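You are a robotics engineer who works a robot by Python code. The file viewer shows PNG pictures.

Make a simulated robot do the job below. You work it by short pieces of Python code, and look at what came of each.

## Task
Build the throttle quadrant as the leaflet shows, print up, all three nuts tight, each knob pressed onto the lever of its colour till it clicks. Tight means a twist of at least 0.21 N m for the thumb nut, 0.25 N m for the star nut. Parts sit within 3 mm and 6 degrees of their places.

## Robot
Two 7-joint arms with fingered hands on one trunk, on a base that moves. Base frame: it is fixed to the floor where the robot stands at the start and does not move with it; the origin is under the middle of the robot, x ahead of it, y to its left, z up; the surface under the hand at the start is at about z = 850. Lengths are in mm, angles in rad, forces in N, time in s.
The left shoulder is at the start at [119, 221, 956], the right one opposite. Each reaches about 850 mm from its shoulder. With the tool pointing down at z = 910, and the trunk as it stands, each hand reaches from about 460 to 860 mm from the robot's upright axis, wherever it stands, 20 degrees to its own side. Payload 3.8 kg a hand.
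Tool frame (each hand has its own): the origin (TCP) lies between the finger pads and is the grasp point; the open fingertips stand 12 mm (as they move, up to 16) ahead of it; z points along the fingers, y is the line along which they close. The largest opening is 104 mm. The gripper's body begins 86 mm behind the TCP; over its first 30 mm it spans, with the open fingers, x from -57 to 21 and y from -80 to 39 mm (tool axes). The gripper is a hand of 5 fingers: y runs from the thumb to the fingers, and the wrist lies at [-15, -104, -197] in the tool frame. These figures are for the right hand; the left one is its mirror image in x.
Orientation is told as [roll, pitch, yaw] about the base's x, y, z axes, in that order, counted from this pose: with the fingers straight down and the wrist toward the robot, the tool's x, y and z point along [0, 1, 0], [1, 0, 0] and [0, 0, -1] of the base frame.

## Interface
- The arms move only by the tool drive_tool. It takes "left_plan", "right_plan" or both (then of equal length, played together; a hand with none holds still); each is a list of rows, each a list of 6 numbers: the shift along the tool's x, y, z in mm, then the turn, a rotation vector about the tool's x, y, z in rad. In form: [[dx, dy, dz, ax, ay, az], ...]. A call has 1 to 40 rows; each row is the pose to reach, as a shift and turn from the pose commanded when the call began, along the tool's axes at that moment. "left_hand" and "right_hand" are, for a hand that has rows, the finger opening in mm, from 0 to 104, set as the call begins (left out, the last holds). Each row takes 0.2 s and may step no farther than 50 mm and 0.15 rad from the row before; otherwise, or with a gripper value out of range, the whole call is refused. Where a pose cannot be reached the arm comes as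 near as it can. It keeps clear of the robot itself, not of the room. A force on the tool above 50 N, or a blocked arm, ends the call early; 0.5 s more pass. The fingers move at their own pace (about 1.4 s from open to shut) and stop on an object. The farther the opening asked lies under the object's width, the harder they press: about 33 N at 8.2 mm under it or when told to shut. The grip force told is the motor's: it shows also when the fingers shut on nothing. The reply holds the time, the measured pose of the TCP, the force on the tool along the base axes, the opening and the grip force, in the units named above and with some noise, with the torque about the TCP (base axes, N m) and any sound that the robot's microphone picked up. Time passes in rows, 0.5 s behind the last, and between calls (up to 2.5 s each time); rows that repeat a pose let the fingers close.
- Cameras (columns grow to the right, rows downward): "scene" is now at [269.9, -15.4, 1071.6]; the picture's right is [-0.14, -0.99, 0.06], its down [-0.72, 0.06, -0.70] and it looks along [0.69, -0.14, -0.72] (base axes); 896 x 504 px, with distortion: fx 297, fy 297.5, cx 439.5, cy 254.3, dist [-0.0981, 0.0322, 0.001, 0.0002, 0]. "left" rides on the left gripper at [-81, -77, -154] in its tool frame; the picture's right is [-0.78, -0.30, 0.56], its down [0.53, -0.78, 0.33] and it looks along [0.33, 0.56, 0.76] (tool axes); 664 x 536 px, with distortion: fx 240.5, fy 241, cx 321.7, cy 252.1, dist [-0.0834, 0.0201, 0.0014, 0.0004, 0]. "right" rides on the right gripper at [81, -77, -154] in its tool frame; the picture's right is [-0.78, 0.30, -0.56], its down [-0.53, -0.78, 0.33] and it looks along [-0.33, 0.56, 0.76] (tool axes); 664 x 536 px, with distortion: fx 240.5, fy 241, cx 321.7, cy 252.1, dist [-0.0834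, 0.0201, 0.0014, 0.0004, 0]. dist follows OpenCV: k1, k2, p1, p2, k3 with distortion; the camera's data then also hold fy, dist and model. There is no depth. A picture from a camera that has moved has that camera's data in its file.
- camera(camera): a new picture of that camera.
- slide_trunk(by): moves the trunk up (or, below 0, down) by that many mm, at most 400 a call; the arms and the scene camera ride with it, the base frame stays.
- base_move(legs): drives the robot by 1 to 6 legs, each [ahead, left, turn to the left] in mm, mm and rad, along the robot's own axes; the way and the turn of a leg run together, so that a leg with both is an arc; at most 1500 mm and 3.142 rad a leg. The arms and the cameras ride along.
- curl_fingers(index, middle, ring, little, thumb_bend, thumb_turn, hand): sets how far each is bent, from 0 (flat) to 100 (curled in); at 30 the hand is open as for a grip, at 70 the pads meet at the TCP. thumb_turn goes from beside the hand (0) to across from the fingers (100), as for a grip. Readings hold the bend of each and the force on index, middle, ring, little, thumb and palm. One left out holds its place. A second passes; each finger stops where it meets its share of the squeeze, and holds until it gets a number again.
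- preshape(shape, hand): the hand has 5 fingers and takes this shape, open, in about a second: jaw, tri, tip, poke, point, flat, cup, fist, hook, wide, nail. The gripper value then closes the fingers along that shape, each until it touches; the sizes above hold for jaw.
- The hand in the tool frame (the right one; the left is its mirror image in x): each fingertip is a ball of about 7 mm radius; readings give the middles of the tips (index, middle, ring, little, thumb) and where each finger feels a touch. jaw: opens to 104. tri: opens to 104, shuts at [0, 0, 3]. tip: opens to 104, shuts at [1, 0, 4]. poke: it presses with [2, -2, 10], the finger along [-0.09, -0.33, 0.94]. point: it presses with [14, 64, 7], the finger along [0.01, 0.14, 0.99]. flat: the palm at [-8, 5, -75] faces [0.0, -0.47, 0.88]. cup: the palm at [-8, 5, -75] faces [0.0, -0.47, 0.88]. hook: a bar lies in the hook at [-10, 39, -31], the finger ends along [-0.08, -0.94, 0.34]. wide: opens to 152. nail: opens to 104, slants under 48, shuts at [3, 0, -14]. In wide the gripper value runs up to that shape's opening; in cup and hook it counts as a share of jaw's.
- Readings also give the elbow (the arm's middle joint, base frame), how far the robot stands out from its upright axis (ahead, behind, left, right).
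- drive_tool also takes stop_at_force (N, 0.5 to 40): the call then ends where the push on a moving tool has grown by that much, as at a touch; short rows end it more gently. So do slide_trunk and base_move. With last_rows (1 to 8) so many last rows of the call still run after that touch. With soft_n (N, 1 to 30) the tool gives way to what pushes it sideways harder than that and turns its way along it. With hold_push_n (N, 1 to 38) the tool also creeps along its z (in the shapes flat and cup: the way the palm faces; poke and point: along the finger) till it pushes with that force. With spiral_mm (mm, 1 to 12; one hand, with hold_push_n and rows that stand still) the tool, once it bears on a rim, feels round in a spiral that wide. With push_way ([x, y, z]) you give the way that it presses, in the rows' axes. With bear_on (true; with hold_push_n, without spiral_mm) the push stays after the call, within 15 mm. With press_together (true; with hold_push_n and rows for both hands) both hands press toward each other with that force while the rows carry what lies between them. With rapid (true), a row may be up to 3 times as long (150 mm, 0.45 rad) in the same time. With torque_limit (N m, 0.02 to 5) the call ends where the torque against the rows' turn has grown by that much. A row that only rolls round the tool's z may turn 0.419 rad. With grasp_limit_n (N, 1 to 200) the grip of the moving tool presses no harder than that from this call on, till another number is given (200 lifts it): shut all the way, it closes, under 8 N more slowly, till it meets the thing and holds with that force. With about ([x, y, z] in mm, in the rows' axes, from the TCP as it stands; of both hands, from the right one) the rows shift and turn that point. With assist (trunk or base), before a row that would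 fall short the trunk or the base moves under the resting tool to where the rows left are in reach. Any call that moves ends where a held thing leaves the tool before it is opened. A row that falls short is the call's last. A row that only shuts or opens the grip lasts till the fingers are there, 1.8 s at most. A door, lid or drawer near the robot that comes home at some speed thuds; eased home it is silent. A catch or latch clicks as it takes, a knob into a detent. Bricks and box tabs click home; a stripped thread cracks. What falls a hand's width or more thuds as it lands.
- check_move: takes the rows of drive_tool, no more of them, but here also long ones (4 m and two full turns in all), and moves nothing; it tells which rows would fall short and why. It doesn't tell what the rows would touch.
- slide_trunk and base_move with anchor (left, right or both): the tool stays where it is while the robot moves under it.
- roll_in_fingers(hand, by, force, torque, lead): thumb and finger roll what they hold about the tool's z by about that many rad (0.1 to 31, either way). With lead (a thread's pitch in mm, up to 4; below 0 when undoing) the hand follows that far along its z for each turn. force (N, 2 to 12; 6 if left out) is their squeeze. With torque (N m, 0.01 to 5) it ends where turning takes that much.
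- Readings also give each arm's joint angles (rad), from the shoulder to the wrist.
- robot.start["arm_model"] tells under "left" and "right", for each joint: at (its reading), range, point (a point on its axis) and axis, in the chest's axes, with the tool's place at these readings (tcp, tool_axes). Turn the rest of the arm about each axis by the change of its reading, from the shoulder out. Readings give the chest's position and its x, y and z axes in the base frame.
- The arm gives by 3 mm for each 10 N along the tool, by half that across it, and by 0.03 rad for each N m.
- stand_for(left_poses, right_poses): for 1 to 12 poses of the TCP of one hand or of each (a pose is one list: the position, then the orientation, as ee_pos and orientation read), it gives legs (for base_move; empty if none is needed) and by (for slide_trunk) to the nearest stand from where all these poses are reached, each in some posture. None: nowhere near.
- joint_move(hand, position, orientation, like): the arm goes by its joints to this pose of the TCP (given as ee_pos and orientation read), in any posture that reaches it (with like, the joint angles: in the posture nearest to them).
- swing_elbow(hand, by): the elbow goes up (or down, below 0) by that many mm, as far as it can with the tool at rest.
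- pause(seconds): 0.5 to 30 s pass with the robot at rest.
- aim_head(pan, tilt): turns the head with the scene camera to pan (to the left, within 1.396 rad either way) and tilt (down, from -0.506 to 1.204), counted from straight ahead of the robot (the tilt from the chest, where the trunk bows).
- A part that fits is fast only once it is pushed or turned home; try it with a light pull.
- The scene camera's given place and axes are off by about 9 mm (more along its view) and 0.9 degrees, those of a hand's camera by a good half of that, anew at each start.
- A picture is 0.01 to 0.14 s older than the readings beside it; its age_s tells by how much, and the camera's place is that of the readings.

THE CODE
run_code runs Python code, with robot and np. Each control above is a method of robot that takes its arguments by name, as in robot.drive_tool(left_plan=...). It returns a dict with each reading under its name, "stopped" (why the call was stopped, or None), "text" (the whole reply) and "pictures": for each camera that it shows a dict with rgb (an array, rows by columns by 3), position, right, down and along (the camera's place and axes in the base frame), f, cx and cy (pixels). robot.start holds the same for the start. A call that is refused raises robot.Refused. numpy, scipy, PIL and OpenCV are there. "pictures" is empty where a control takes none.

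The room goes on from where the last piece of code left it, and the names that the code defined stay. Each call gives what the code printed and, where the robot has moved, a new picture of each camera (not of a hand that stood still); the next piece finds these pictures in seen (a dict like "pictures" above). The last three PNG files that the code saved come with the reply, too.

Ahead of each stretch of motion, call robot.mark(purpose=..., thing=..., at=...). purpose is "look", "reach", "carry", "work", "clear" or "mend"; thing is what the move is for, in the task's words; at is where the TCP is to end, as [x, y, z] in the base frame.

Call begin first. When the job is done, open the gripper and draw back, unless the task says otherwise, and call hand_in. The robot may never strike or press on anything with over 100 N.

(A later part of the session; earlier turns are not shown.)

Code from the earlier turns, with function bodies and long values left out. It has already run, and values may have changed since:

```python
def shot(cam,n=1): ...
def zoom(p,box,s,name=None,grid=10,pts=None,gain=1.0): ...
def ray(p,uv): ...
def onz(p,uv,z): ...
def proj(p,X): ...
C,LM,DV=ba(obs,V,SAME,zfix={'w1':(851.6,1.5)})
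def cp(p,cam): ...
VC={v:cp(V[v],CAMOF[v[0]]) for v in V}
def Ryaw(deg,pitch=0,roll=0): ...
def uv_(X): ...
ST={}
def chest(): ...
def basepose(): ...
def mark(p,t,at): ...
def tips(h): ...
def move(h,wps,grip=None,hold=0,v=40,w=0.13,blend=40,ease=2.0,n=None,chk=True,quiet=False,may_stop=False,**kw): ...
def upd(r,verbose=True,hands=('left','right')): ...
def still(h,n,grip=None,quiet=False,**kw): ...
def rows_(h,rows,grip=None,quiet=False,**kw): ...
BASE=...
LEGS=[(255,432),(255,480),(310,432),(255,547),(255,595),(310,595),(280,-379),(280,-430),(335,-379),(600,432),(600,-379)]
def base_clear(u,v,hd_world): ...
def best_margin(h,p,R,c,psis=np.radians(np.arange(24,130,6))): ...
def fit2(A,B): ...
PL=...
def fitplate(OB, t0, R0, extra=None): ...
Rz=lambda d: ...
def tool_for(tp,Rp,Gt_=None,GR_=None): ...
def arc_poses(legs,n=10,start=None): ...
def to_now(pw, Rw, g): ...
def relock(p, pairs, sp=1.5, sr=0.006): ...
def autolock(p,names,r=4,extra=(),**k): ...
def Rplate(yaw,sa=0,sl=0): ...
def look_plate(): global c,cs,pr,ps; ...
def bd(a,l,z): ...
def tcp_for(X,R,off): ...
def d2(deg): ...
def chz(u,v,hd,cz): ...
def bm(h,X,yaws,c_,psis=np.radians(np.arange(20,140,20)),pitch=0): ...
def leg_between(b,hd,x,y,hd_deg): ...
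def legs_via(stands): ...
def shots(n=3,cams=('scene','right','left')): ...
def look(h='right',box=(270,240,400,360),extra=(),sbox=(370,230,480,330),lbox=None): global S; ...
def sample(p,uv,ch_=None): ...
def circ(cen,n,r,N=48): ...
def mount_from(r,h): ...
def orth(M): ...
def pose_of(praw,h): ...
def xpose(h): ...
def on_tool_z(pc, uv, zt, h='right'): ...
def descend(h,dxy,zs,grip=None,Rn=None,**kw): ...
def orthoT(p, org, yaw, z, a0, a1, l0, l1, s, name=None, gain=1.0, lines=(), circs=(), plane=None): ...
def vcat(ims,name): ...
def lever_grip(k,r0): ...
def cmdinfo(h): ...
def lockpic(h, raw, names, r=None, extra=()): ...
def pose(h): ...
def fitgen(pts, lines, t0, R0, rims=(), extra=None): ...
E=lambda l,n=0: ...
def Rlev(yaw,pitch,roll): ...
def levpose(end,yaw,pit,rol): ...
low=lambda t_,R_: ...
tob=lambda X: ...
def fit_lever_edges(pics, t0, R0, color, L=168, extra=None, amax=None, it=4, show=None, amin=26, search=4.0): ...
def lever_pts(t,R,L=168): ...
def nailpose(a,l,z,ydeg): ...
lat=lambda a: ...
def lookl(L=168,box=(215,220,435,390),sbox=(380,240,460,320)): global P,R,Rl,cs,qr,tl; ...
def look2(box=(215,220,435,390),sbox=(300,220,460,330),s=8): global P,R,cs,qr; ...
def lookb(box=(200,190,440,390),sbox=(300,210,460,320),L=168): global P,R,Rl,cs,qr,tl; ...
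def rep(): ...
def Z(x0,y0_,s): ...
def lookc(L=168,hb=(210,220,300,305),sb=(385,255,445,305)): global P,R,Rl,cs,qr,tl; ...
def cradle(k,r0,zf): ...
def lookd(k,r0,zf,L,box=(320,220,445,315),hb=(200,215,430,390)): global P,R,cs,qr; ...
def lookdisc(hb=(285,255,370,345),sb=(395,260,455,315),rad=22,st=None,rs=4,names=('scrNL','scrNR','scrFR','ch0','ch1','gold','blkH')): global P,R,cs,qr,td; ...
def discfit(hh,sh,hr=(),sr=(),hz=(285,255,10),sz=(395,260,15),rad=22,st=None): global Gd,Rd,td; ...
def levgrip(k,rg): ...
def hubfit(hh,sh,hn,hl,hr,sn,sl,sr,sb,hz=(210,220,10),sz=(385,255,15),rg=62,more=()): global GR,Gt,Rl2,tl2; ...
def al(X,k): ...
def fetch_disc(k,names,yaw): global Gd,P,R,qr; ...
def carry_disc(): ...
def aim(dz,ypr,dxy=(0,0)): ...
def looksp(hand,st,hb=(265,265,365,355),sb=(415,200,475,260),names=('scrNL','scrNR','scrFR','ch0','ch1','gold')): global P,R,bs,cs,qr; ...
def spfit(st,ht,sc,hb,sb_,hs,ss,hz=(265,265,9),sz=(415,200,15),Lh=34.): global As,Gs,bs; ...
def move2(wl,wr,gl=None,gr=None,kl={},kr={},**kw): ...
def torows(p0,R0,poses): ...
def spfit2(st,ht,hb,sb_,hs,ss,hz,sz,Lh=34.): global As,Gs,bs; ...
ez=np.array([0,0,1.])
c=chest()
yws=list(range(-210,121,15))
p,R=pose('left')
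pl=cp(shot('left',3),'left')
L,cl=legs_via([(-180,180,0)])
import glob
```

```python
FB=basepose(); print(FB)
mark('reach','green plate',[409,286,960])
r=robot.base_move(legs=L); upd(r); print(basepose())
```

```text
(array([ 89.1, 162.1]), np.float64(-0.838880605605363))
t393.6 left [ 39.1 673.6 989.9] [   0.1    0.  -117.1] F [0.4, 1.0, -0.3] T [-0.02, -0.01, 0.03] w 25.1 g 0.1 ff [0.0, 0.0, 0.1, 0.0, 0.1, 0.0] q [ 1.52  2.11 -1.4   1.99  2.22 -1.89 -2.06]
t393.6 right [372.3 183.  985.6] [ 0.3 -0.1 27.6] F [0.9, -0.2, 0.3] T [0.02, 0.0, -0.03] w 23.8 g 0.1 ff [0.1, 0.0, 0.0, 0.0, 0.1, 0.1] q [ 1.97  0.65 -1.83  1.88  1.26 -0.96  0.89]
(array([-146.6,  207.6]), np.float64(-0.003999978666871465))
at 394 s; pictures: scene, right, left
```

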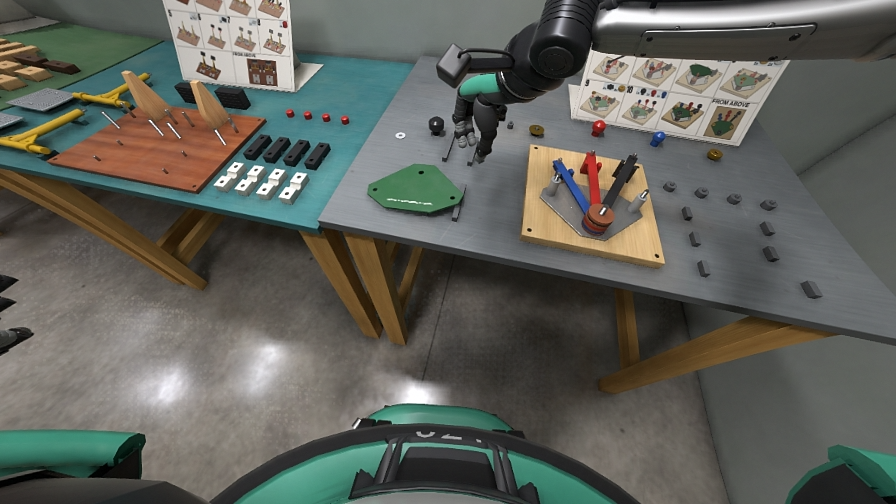

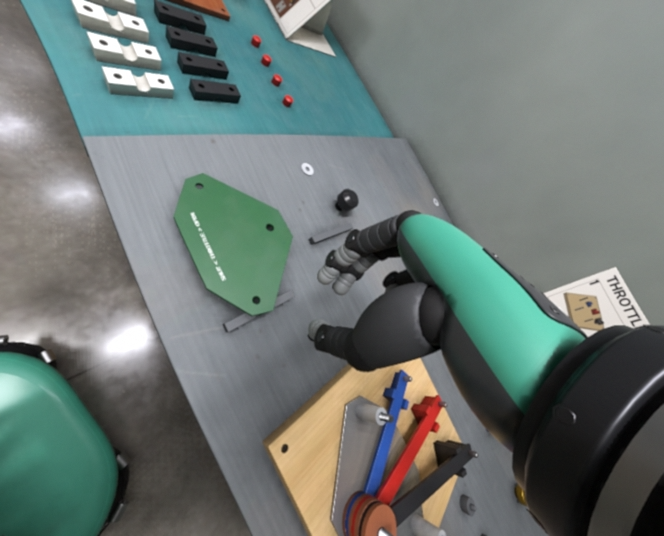

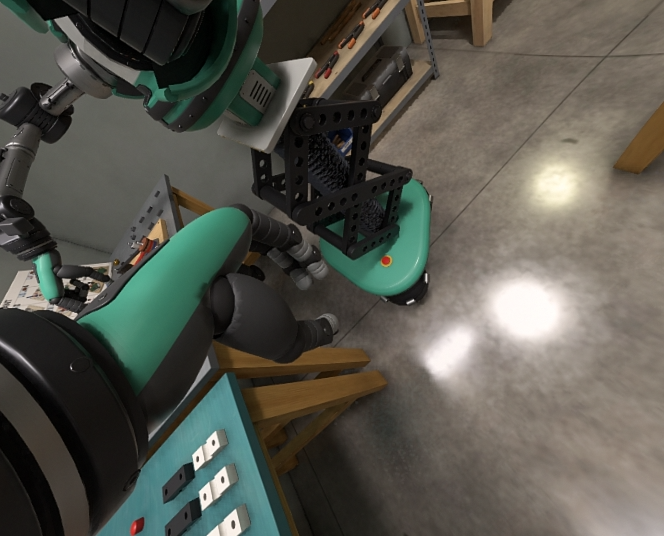

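```python
rawr=shot('right',5); raws=shot('scene',6)
cs=autolock(cp(raws,'scene'),['scrNL','scrNR','scrFL','ch0','ch1','ch2'],3)
qr=autolock(cp(rawr,'right'),['scrNL','ch0','ch1','ch2'],5,sp=1.1,sr=0.0008) 
P,R=pose_of(rawr,'right'); print('true-cmd',P+np.array(qr['position'])-cp(rawr,'right')['position']-pose('right')[0])
# plate frame from holes
gc=(LM['ch1']+LM['ch2'])/2; ex=gc-LM['ch0']; ex/=np.linalg.norm(ex); ey=LM['ch1']-LM['ch2']; ey-=ex*(ey@ex); ey/=np.linalg.norm(ey); Rg=np.c_[ex,ey,np.cross(ex,ey)]; tg=LM['ch0'].copy()
print(Rg.round(3),np.linalg.norm(gc-LM['ch0']),np.linalg.norm(LM['ch1']-LM['ch2']))
Q=np.array([tg+Rg@np.r_[PL[k],z] for k in PL for z in (0,-4)])
zoom(qr,(160,160,310,340),6,'a.png',gain=1.2,pts=proj(qr,Q)); zoom(cs,(355,150,480,230),8,'b.png',gain=1.3,pts=proj(cs,Q))
```

```text
relock [-0.1 -0.2  0. ] [ 0.    0.01 -0.01] res 0.22
relock [-0.4  0.4 -0.6] [-0.01  0.01  0.01] res 0.5
true-cmd [ 0.86  0.59 -0.12]
[[-0.99 -0.15  0.02]
 [ 0.16 -0.98  0.09]
 [ 0.01  0.09  1.  ]] 62.166926256268596 157.6289231881228
at 394 s; pictures: scene, a.png, b.png
```

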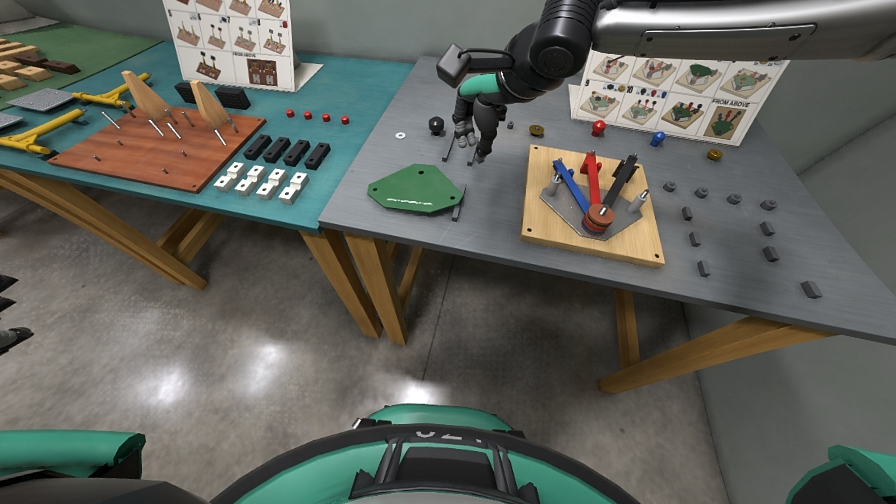

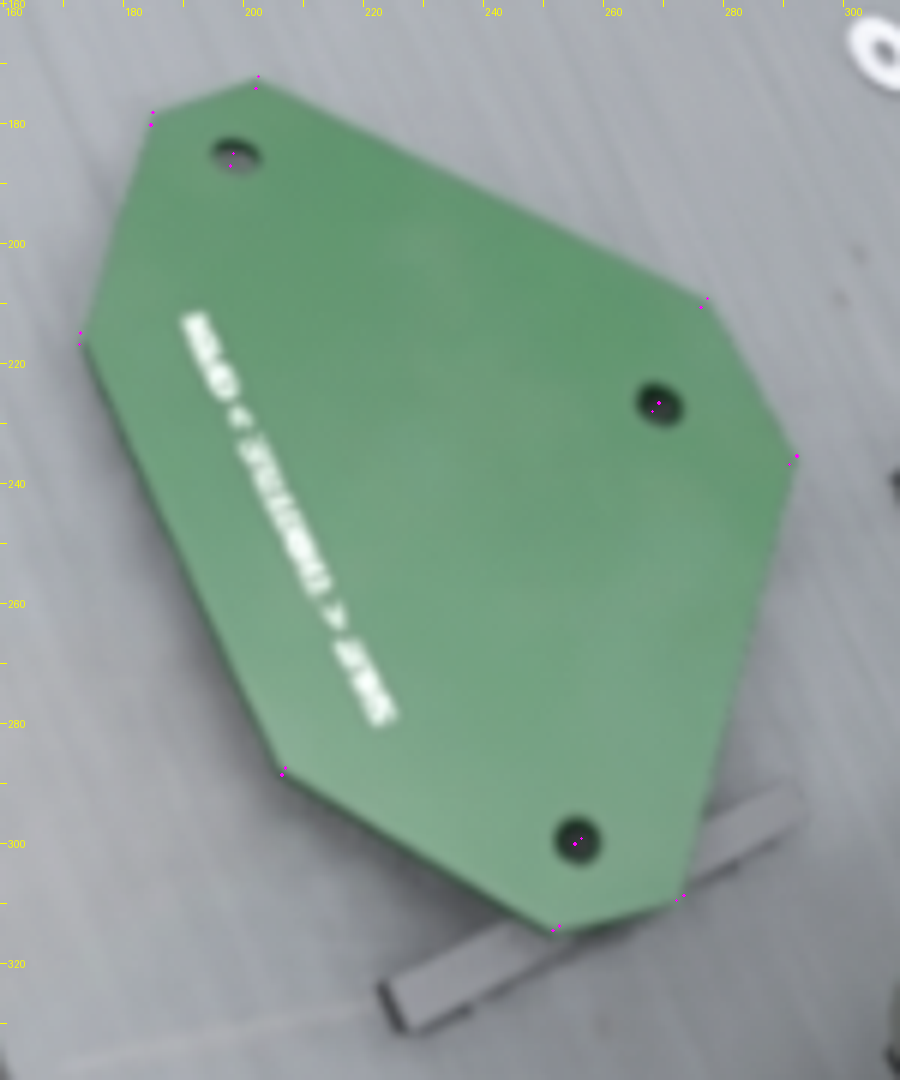

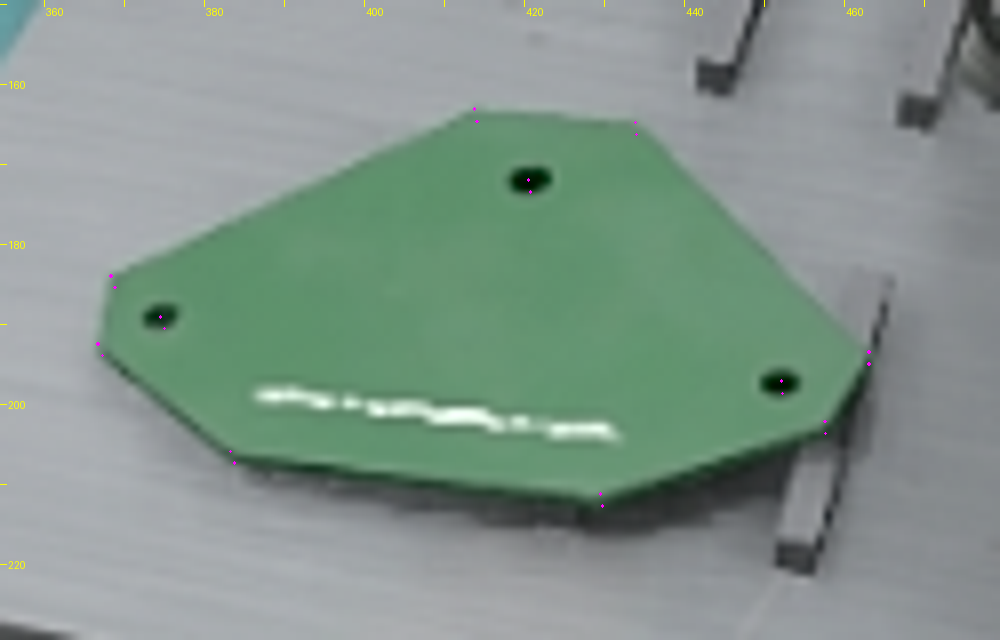

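```python
r=robot.preshape(shape='wide',hand='right'); upd(r,True,('right',)); print(np.array(r['right_fingertips']), r['right_bend']); print(cmdinfo('right')[2].round(1))
```

```text
t394.5 right [371.1 182.5 984.8] [ 0.3 -0.2 27.6] F [-0.1, 0.8, -0.4] T [0.02, -0.02, -0.02] w 147.2 g 0.1 ff [0.0, 0.0, 0.0, 0.0, 0.0, 0.0] q [ 1.97  0.65 -1.83  1.88  1.26 -0.96  0.89]
[[  5.3  80.9 -11.8]
 [-10.8  79.1 -10.2]
 [-29.1  74.7 -11.9]
 [-46.   69.5 -28.8]
 [ -1.6 -82.1 -12.7]] [15.0, 19.0, 19.0, 12.0, 0.0, 100.0]
[[  6.   80.8 -12.8]
 [-11.1  78.9  -9.8]
 [-29.2  74.9 -11.8]
 [-45.9  70.1 -29.8]
 [ -1.3 -82.  -13. ]]
at 395 s; pictures: scene, right
```

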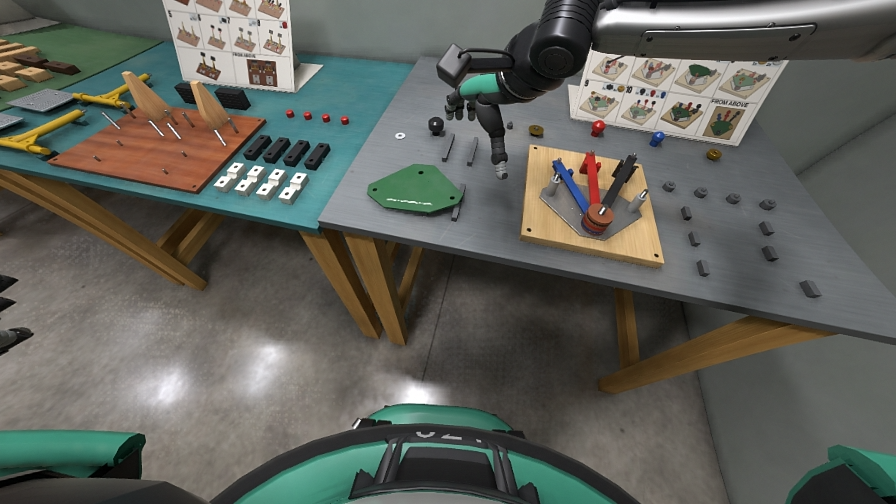

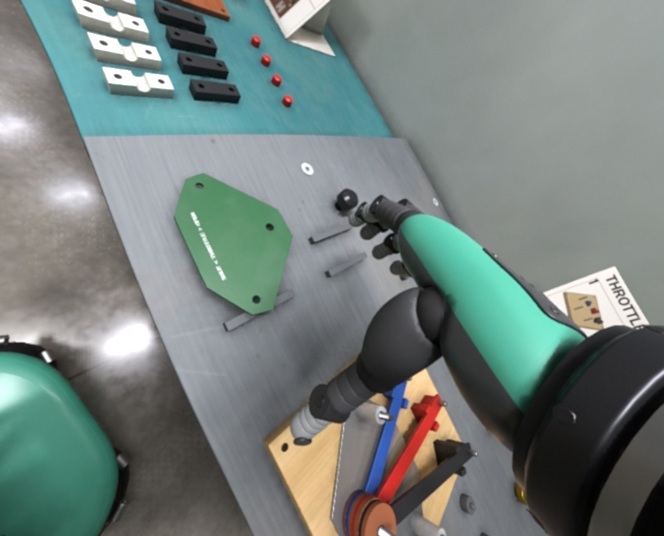

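```python
Rt=np.c_[-Rg[:,1],-Rg[:,0],-Rg[:,2]]
def gp_tcp(x=0,y=-1.2,z=-6.5): return tg+Rg@np.array([38.85,0,-2])-Rt@np.array([x,y,z])
pg=gp_tcp(); print(pg)
mark('reach','green plate',pg)
p,R=pose('right')
r=move('right',[(pg+Rg[:,2]*75,Rt),(pg+Rg[:,2]*22,Rt)],grip=137,v=35,blend=40,hold=1)
print(cmdinfo('right')[2].round(1))
rawr=shot('right',5); raws=shot('scene',6)
```

```text
[410.61 285.58 854.15]
t396.7 right [410.8 286.8 876. ] [-5.   0.5 -9. ] F [0.2, 0.1, -0.1] T [0.0, -0.02, -0.03] w 137.2 g 0.0 ff [0.0, 0.0, 0.1, 0.0, 0.0, 0.1] q [ 1.78 -0.02 -1.94  1.29  1.09 -1.28  1.6 ]
  >> right joints allow a turn about the tool's z of: [0.698, -2.094]
[[  6.1  75.   -8. ]
 [-10.9  75.8  -6.2]
 [-27.   75.8 -11. ]
 [-42.7  70.8 -30. ]
 [ -0.1 -77.1  -7.9]]
at 397 s; pictures: scene, right
```

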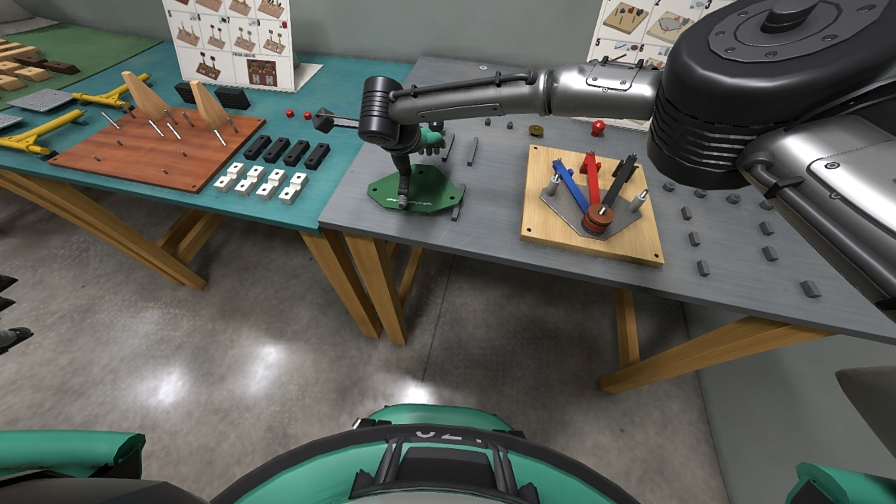

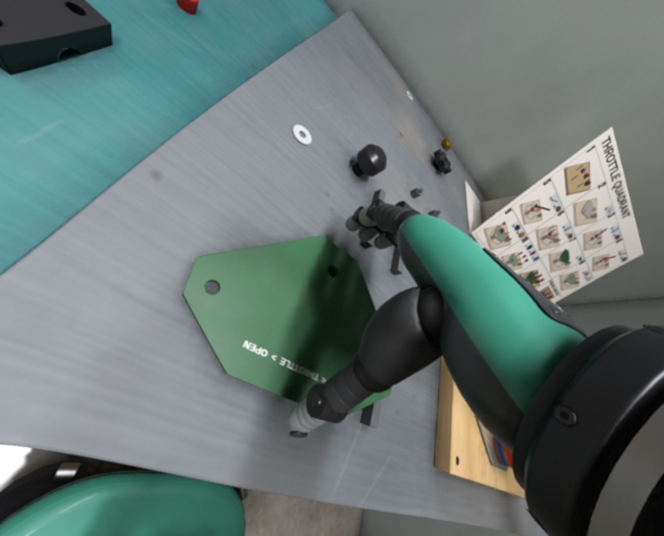

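```python
pc=cp(rawr,'right')
qr=autolock(pc,['ch0','ch2'],7,sp=1.1,sr=0.0008,extra=[(LM['w1'],np.array([302.3,134.0]))])
P,R=pose_of(rawr,'right'); P=P+np.array(qr['position'])-pc['position']; print('true-cmd',P-pose('right')[0])
Q=np.array([tg+Rg@np.r_[PL[k],z] for k in PL for z in (0,-4)]); T=P+cmdinfo('right')[2]@R.T
zoom(qr,(170,185,410,445),4,'a.png',gain=1.3,pts=proj(qr,np.r_[Q,T]))
zoom(qr,(285,120,320,150),12,'b.png',gain=1.0,pts=proj(qr,circ(LM['w1'],ez,12,16)))
print('tips in plate frame',((T-tg)@Rg).round(1))
```

```text
relock [-0.3  2.4  1. ] [ 0.   -0.01  0.1 ] res 2.07
true-cmd [-1.24  2.06  1.72]
tips in plate frame [[-35.5  -7.8  23.4]
 [-36.3   9.2  21.5]
 [-36.3  25.3  26.3]
 [-31.3  41.1  45.3]
 [116.6  -1.7  23.7]]
at 397 s; pictures: a.png, b.png
```

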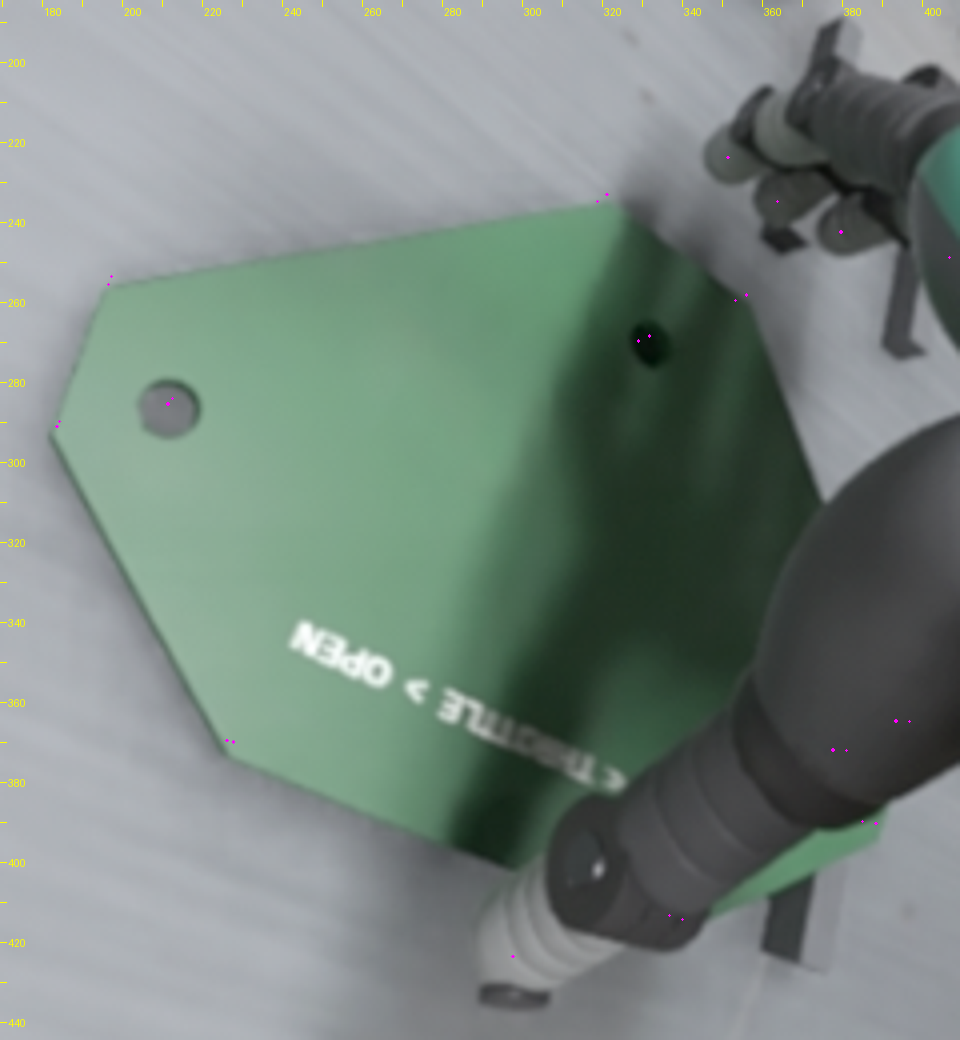

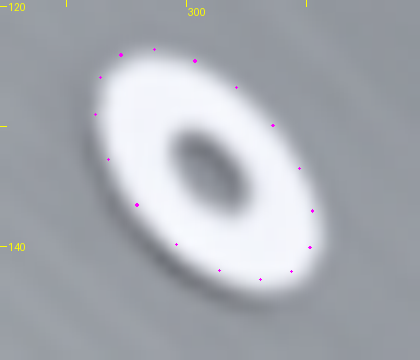

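```python
z_=Z(170,185,4)
pk={'hr':(169.5,408.5),'hc':(651,344),'c8':(622,203),'c1':(748,298),'c7':(108,288),'c6':(52,434),'c5':(232,755),'c3':(877,840)}
pairs=[(tg+Rg@np.r_[PL[k],0],z_(*v)) for k,v in pk.items()]+[(LM['w1']+[0,0,1],Z(285,120,12)(210,172))]
qr=relock(pc,pairs,sp=3,sr=0.002)
P,R=pose_of(rawr,'right'); P=P+np.array(qr['position'])-pc['position']; print('true-cmd',P-pose('right')[0])
print([ (proj(qr,X)[0]-uv).round(1) for X,uv in pairs])
T=P+cmdinfo('right')[2]@R.T; print('tips in plate frame',((T-tg)@Rg).round(1)); print(T.round(1))
zoom(qr,(170,185,410,445),4,'a.png',gain=1.3,pts=proj(qr,np.r_[Q,T]))
```

```text
relock [ 1.9  2.3 -0.2] [0.03 0.03 0.2 ] res 3.17
true-cmd [0.95 1.96 0.54]
[array([0.1, 0.3]), array([0.2, 0.1]), array([-3.2, -0.5]), array([0.4, 1.1]), array([ 0.1, -0.5]), array([ 0.8, -0.2]), array([-0.3,  0.8]), array([ 0.8, -0.8]), array([ 0.8, -0.6])]
tips in plate frame [[-37.7  -8.1  22.3]
 [-38.5   8.9  20.4]
 [-38.5  24.9  25.1]
 [-33.4  40.8  44.1]
 [114.4  -2.1  22.6]]
[[487.  284.5 883.4]
 [485.  267.4 883.1]
 [482.7 252.  889.2]
 [475.7 239.  909.6]
 [335.8 302.4 885.6]]
at 397 s; pictures: a.png
```

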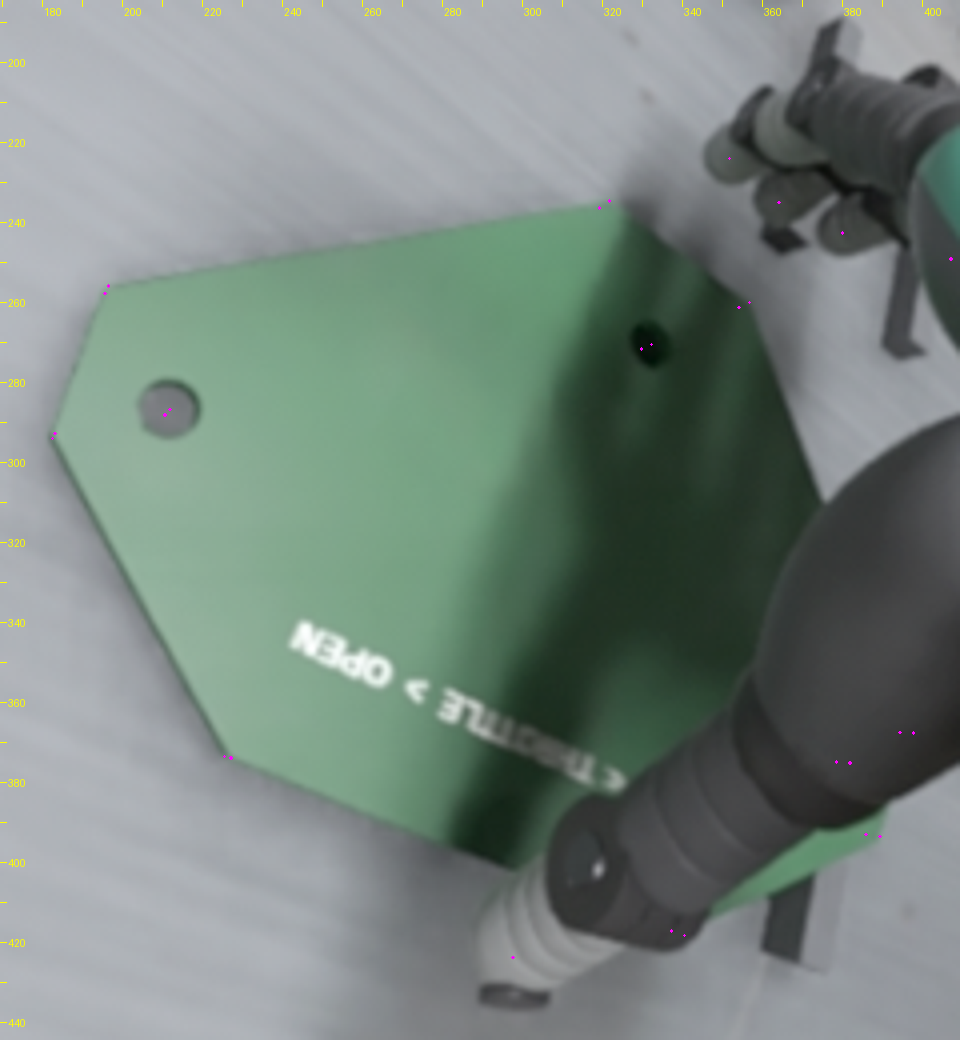

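```python
p,R=pose('right')
d=Rg@np.array([1.4,1.0,0])
r=rows_('right',torows(p,R,[(p+d-Rg[:,2]*z,R) for z in (5,11,16,19.5,21.3)]),stop_at_force=2.5)
if not r['stopped']:
    r=still('right',4,grip=121,grasp_limit_n=7.5)
    print(cmdinfo('right')[2].round(1))
    rawr=shot('right',4)
    zoom(rawr,(170,185,430,465),4,'a.png',gain=1.3)
```

```text
t398.1 right [407.9 283.8 855.6] [-5.   0.5 -8.9] F [-0.1, 0.1, 0.5] T [0.0, 0.01, 0.0] w 137.2 g 0.2 ff [0.0, 0.1, 0.0, 0.0, 0.0, 0.0] q [ 1.74 -0.02 -1.96  1.29  1.05 -1.26  1.62]
  >> right joints allow a turn about the tool's z of: [0.698, -2.094]
t400.0 right [408.3 285.2 856.9] [-4.9  0.8 -8.9] F [0.0, 0.7, 3.1] T [0.08, 0.13, 0.01] w 125.6 g 7.5 ff [5.8, 4.4, 1.7, 0.1, 12.2, 0.0] q [ 1.74 -0.02 -1.96  1.28  1.06 -1.26  1.61]
  >> left_mean force: [-0.18, 0.1, 0.12]
  >> right_mean force: [-0.4, -0.09, 0.99]
  >> right_touch: [[6.4, 64.1, -7.3], [-11.1, 65.2, -4.2], [-24.0, 63.1, -5.3], -, [0.8, -65.3, -5.8]]
  >> right joints allow a turn about the tool's z of: [0.698, -2.094]
[[  5.8  70.   -5.2]
 [-11.   69.8  -2.2]
 [-28.2  66.   -3.2]
 [-43.   58.2 -19.8]
 [  0.7 -70.   -4. ]]
at 400 s; pictures: scene, right, a.png
```

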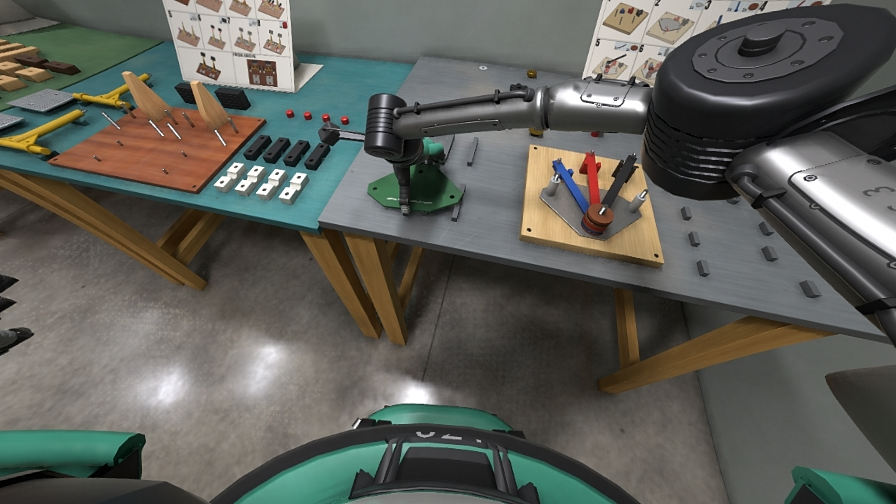

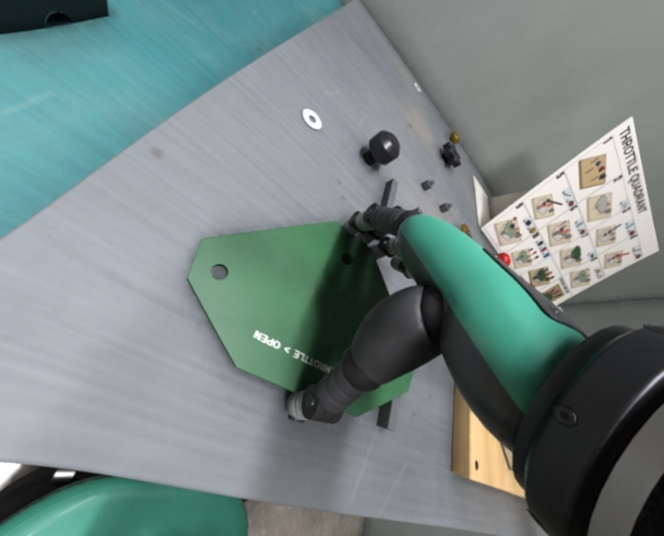

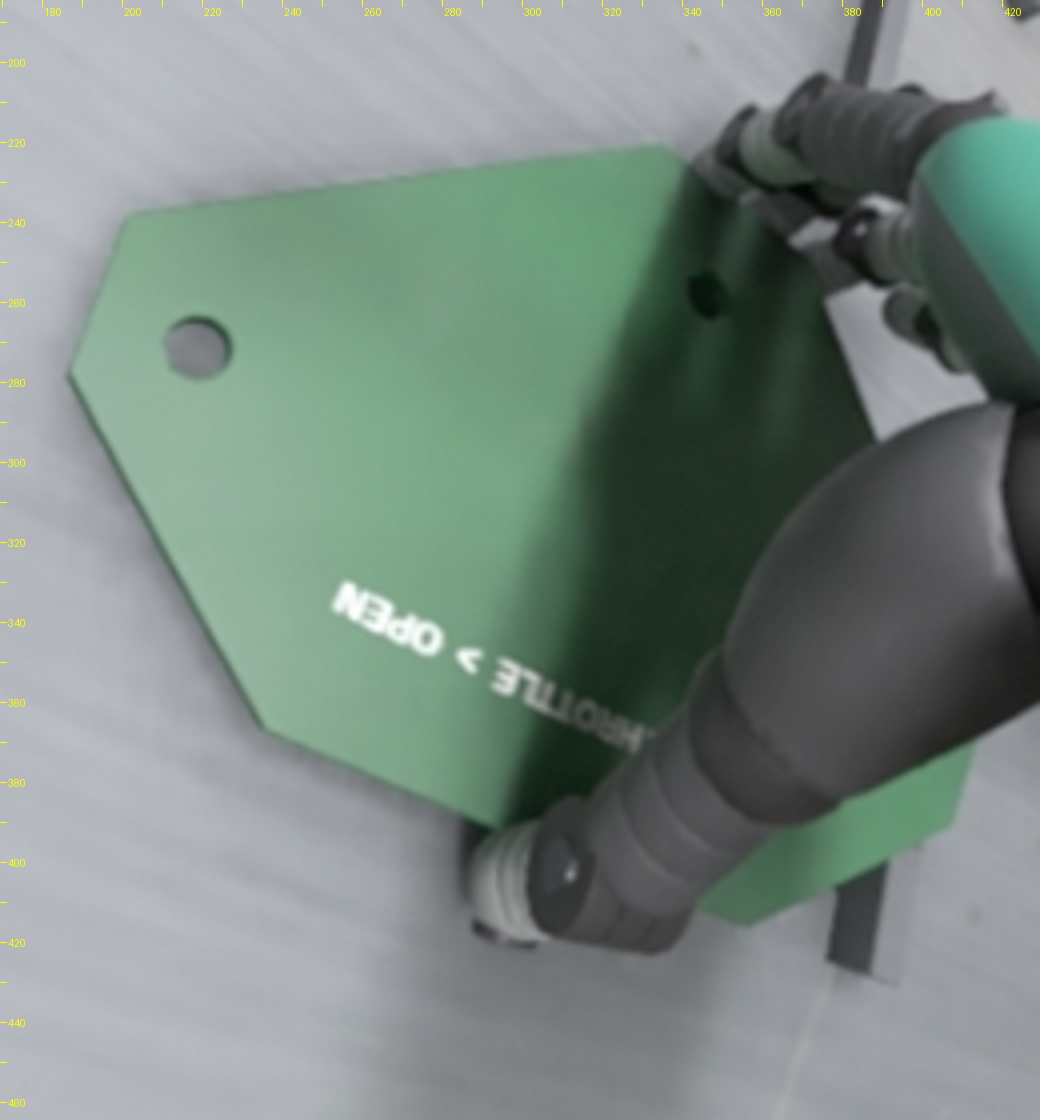

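```python
mark('carry','green plate',bd(39,0,900))
r=descend('right',(0,0),[-1.5,-4,-8,-12,-14,-14,-14])
print(cmdinfo('right')[2].round(1))
rawr=shot('right',4)
zoom(rawr,(170,185,430,465),4,'a.png',gain=1.3)
```

```text
t401.9 right [408.8 284.7 869.7] [-5.   0.6 -8.9] F [0.1, -0.1, 0.1] T [-0.01, 0.01, -0.05] w 121.9 g 0.1 ff [0.0, 0.0, 0.1, 0.1, 0.1, 0.0] q [ 1.76 -0.01 -1.94  1.3   1.06 -1.28  1.61]
  >> left_mean force: [0.04, -0.02, -0.53]
  >> right_mean force: [0.02, -0.08, 0.72]
  >> right joints allow a turn about the tool's z of: [0.873, -2.094]
  >> stopped in row 7 (right hand): the held thing left the tool; the commanded pose is now the measured one
[[  5.9  67.   -2.1]
 [-11.1  68.   -1. ]
 [-27.8  68.   -5.1]
 [-42.1  61.9 -22.9]
 [ -0.2 -67.9  -2.8]]
at 402 s; pictures: scene, right, a.png
```

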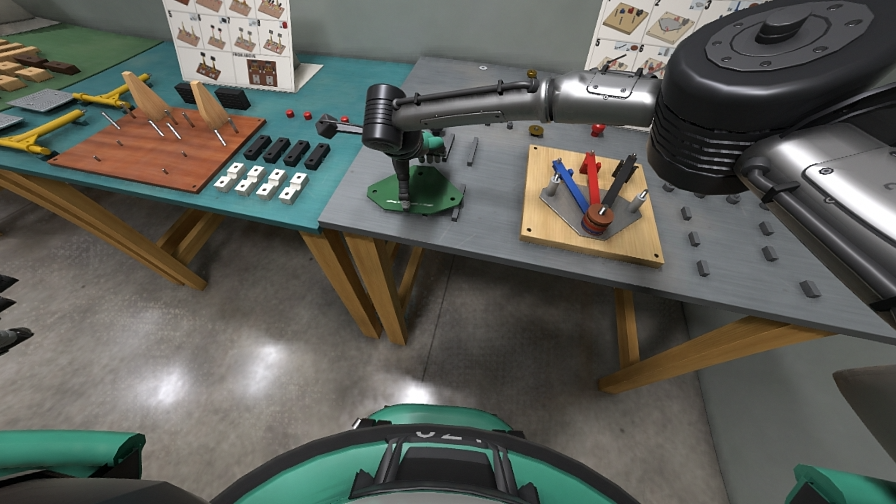

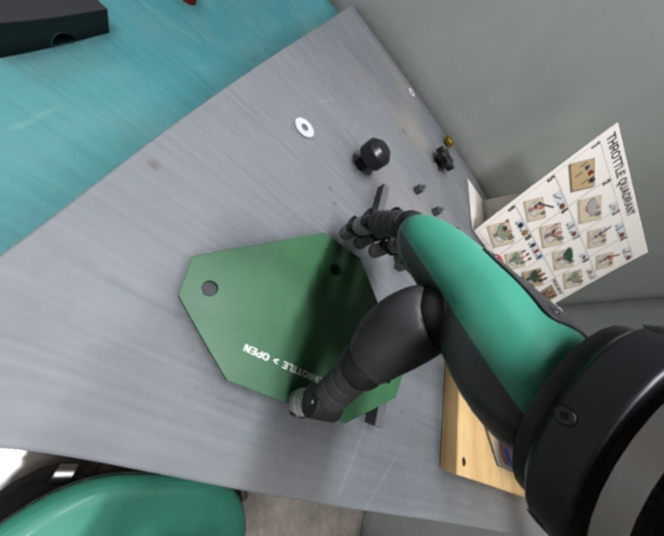

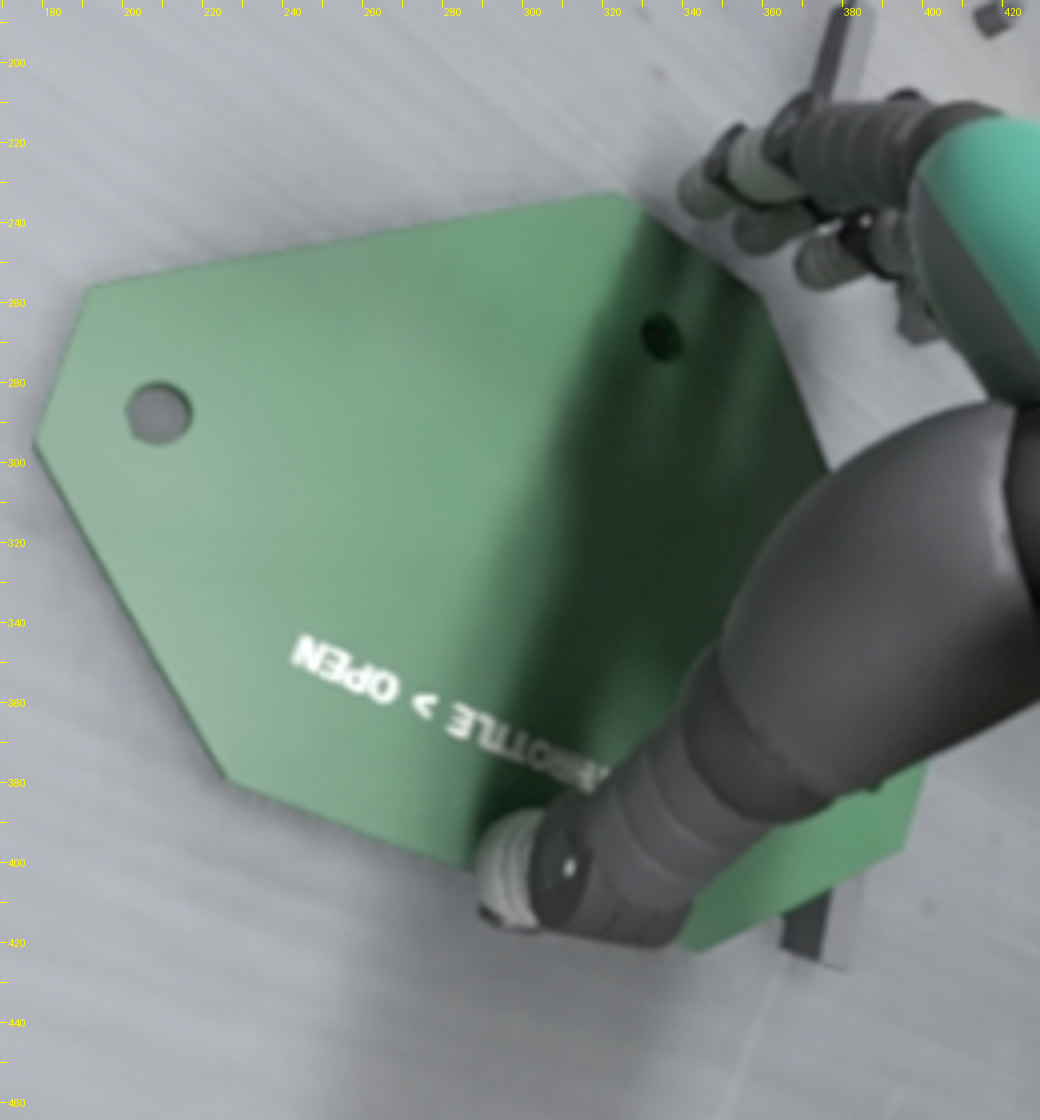

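```python
raws=shot('scene',6); cs=autolock(cp(raws,'scene'),['scrNL','scrNR','scrFL'],3)
pc=cp(rawr,'right'); P,R=pose_of(rawr,'right')
def intool(uv,x):
    o=(np.array(pc['position'])-P)@R; d=ray(pc,uv)[0]@R; return o+d*(x-o[0])/d[0]
zz=Z(170,185,4)
for x in (6,8,10,12): print(x,intool(zz(570,866),x).round(1))
zoom(rawr,(275,365,365,435),12,'a.png',gain=1.6); zoom(rawr,(330,195,420,275),12,'b.png',gain=1.6); zoom(cs,(355,130,480,230),8,'c.png',gain=1.4,pts=proj(cs,Q))
```

```text
relock [-0.  -0.1 -0.2] [-0.02  0.01 -0.  ] res 0.11
6 [  6.  -64.7 -24.9]
8 [  8.  -64.9 -27.9]
10 [ 10. -65. -31.]
12 [ 12.  -65.2 -34.1]
at 402 s; pictures: a.png, b.png, c.png
```

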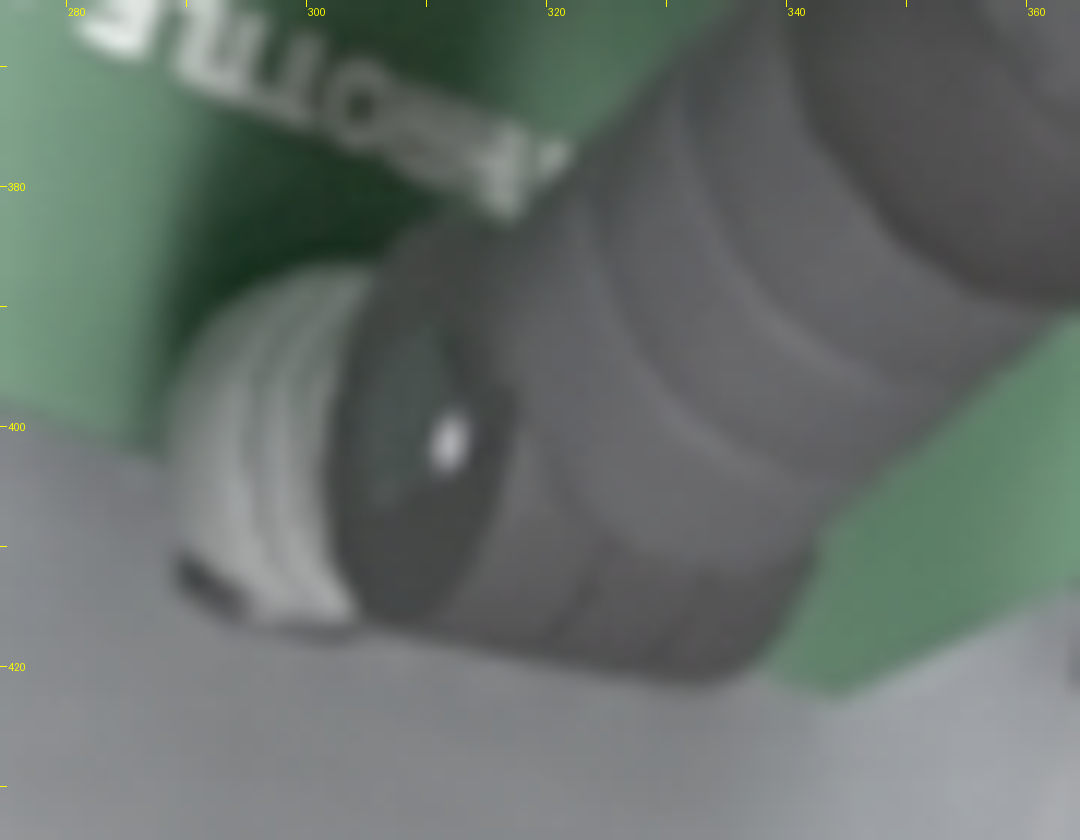

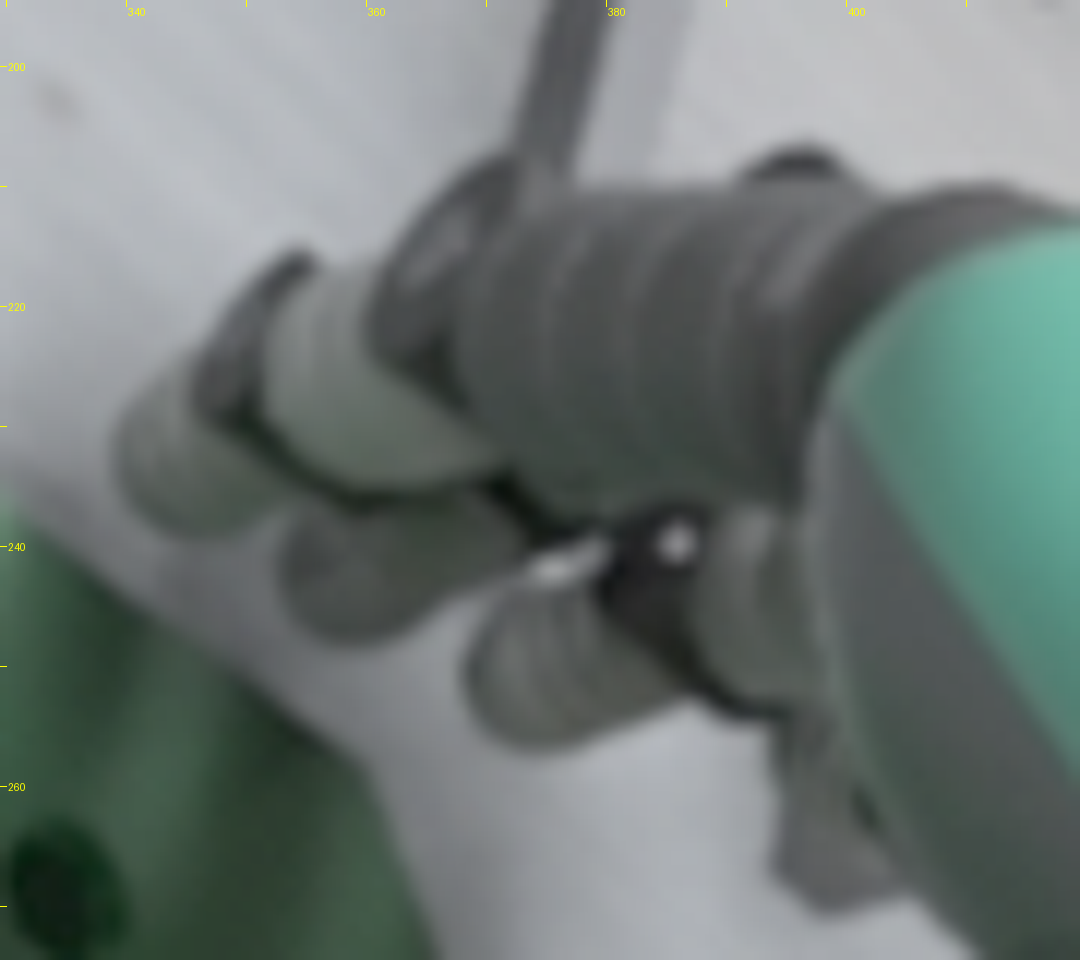

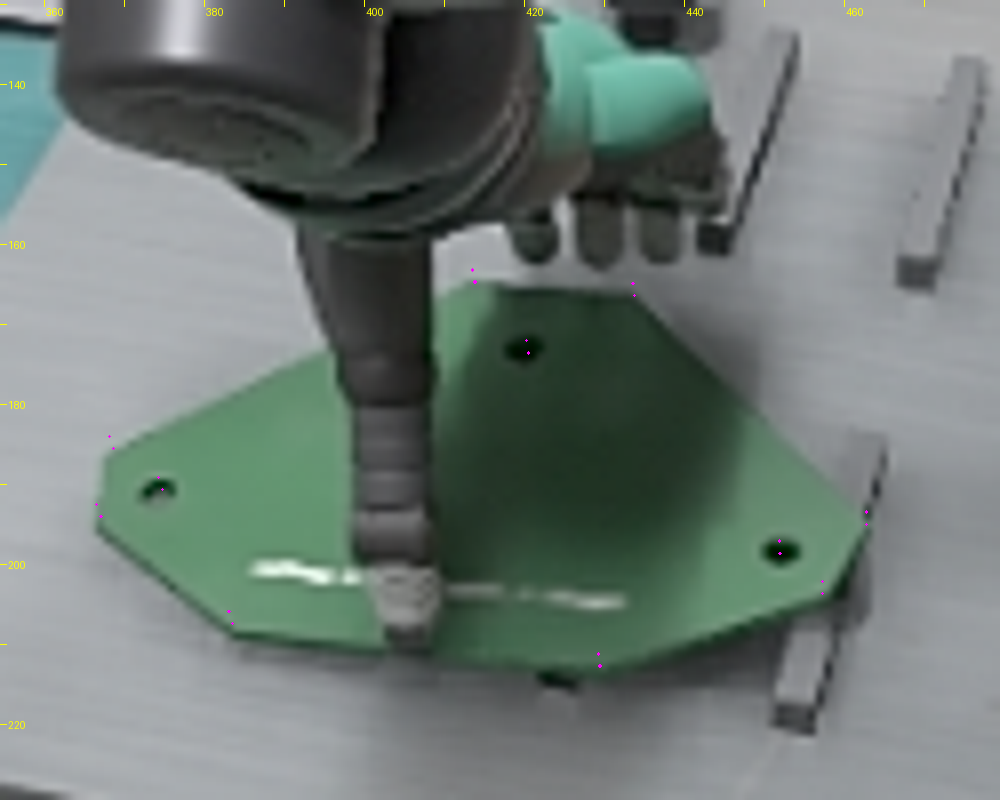

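```python
import linecache
pc=cp(rawr,'right'); P,R=pose_of(rawr,'right'); zz=Z(170,185,4)
old={'hr':(198,348),'c7':(127,215),'c6':(68,373),'c5':(264,729),'c8':(665,146),'hc':(708,294),'c3':(953,824),'c4':(747,926)}
new={'hr':(159,413),'c7':(88,288),'c6':(34,444),'c5':(227,779),'c8':(618,191),'c1':(762,293),'hc':(661,337),'c3':(903,849),'c4':(700,952)}
for nm,D in (('in grip',old),('now',new)):
    t,Rp,res=fitplate([(pc,k,zz(*v),1) for k,v in D.items()],tg,Rg)
    print(nm,'res',np.abs(res).max().round(2))
    for a,l in ((-26,-7),(-26,10),(103.7,0),(62,79),(62,-79)): print('  top at',a,l,'tool',((t+Rp@[a,l,0]-P)@R).round(1),'world',(t+Rp@[a,l,0]).round(1))
tn,Rn_=t,Rp
print(uv_(tn),uv_(tn+Rn_@[103.7,45.3,0]),uv_(tn+Rn_@[103.7,-45.3,0]))
zs=Z(355,130,8)
for nm,uv,z in (('rail2 near foot',(795,730),850),('rail2 near top',(795,706),861),('rail2 far top',(866,436),861),('rail1 near foot',(558,688),850),('free rail foot',(917,288),850)):
    X=onz(cs,zs(*uv),z); print(nm,X.round(1),np.round(uv_(X),1),((X-tn)@Rn_).round(1))
X=onz(cs,zs(917,288),850)
for z in (858,860,862,864): print(z,(proj(cs,[X[0],X[1],z])[0]-[355,130]+.5)*8)
```

```text
in grip res 0.75
  top at -26 -7 tool [ 6.5 67.2 -7.2] world [476.7 280.1 876.1]
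  top at -26 10 tool [-10.5  67.1  -7.4] world [474.  263.4 877.9]
  top at 103.7 0 tool [  0.2 -62.5  -3.7] world [347.6 293.9 874.4]
  top at 62 79 tool [-79.  -21.3  -6.1] world [376.1 209.7 883.2]
  top at 62 -79 tool [ 78.9 -20.4  -3.6] world [401.4 364.8 867.1]
now res 0.85
  top at -26 -7 tool [ 6.9 60.6  6.3] world [469.9 280.5 862.8]
  top at -26 10 tool [-10.1  60.7   6. ] world [467.5 263.8 864.5]
  top at 103.7 0 tool [ -1.3 -69.1   8.4] world [340.6 292.5 862.5]
  top at 62 79 tool [-79.9 -26.7   6.4] world [370.4 208.7 870.8]
  top at 62 -79 tool [ 78.1 -28.1   8.9] world [393.4 364.2 854.8]
[391.04 347.07] [288.26 299.88] [286.47 389.99]
rail2 near foot [333.8 206.1 850. ] [295.  258.6] [ 97.9  84.7 -21.3]
rail2 near top [331.8 206.6 861. ] [292.9 258.7] [ 99.9  85.7 -10.3]
rail2 far top [421.1 192.4 861. ] [383.3 259.6] [  9.5  86.6 -11. ]
rail1 near foot [342.4 262.3 850. ] [294.1 315.5] [ 97.6  28.2 -15.5]
free rail foot [491.4 179.4 850. ] [454.8 258.4] [-61.8  88.1 -22.8]
858 [919.65 264.56]
860 [920.32 258.62]
862 [920.99 252.66]
864 [921.67 246.67]
at 402 s; pictures: none, as the robot has not moved
```

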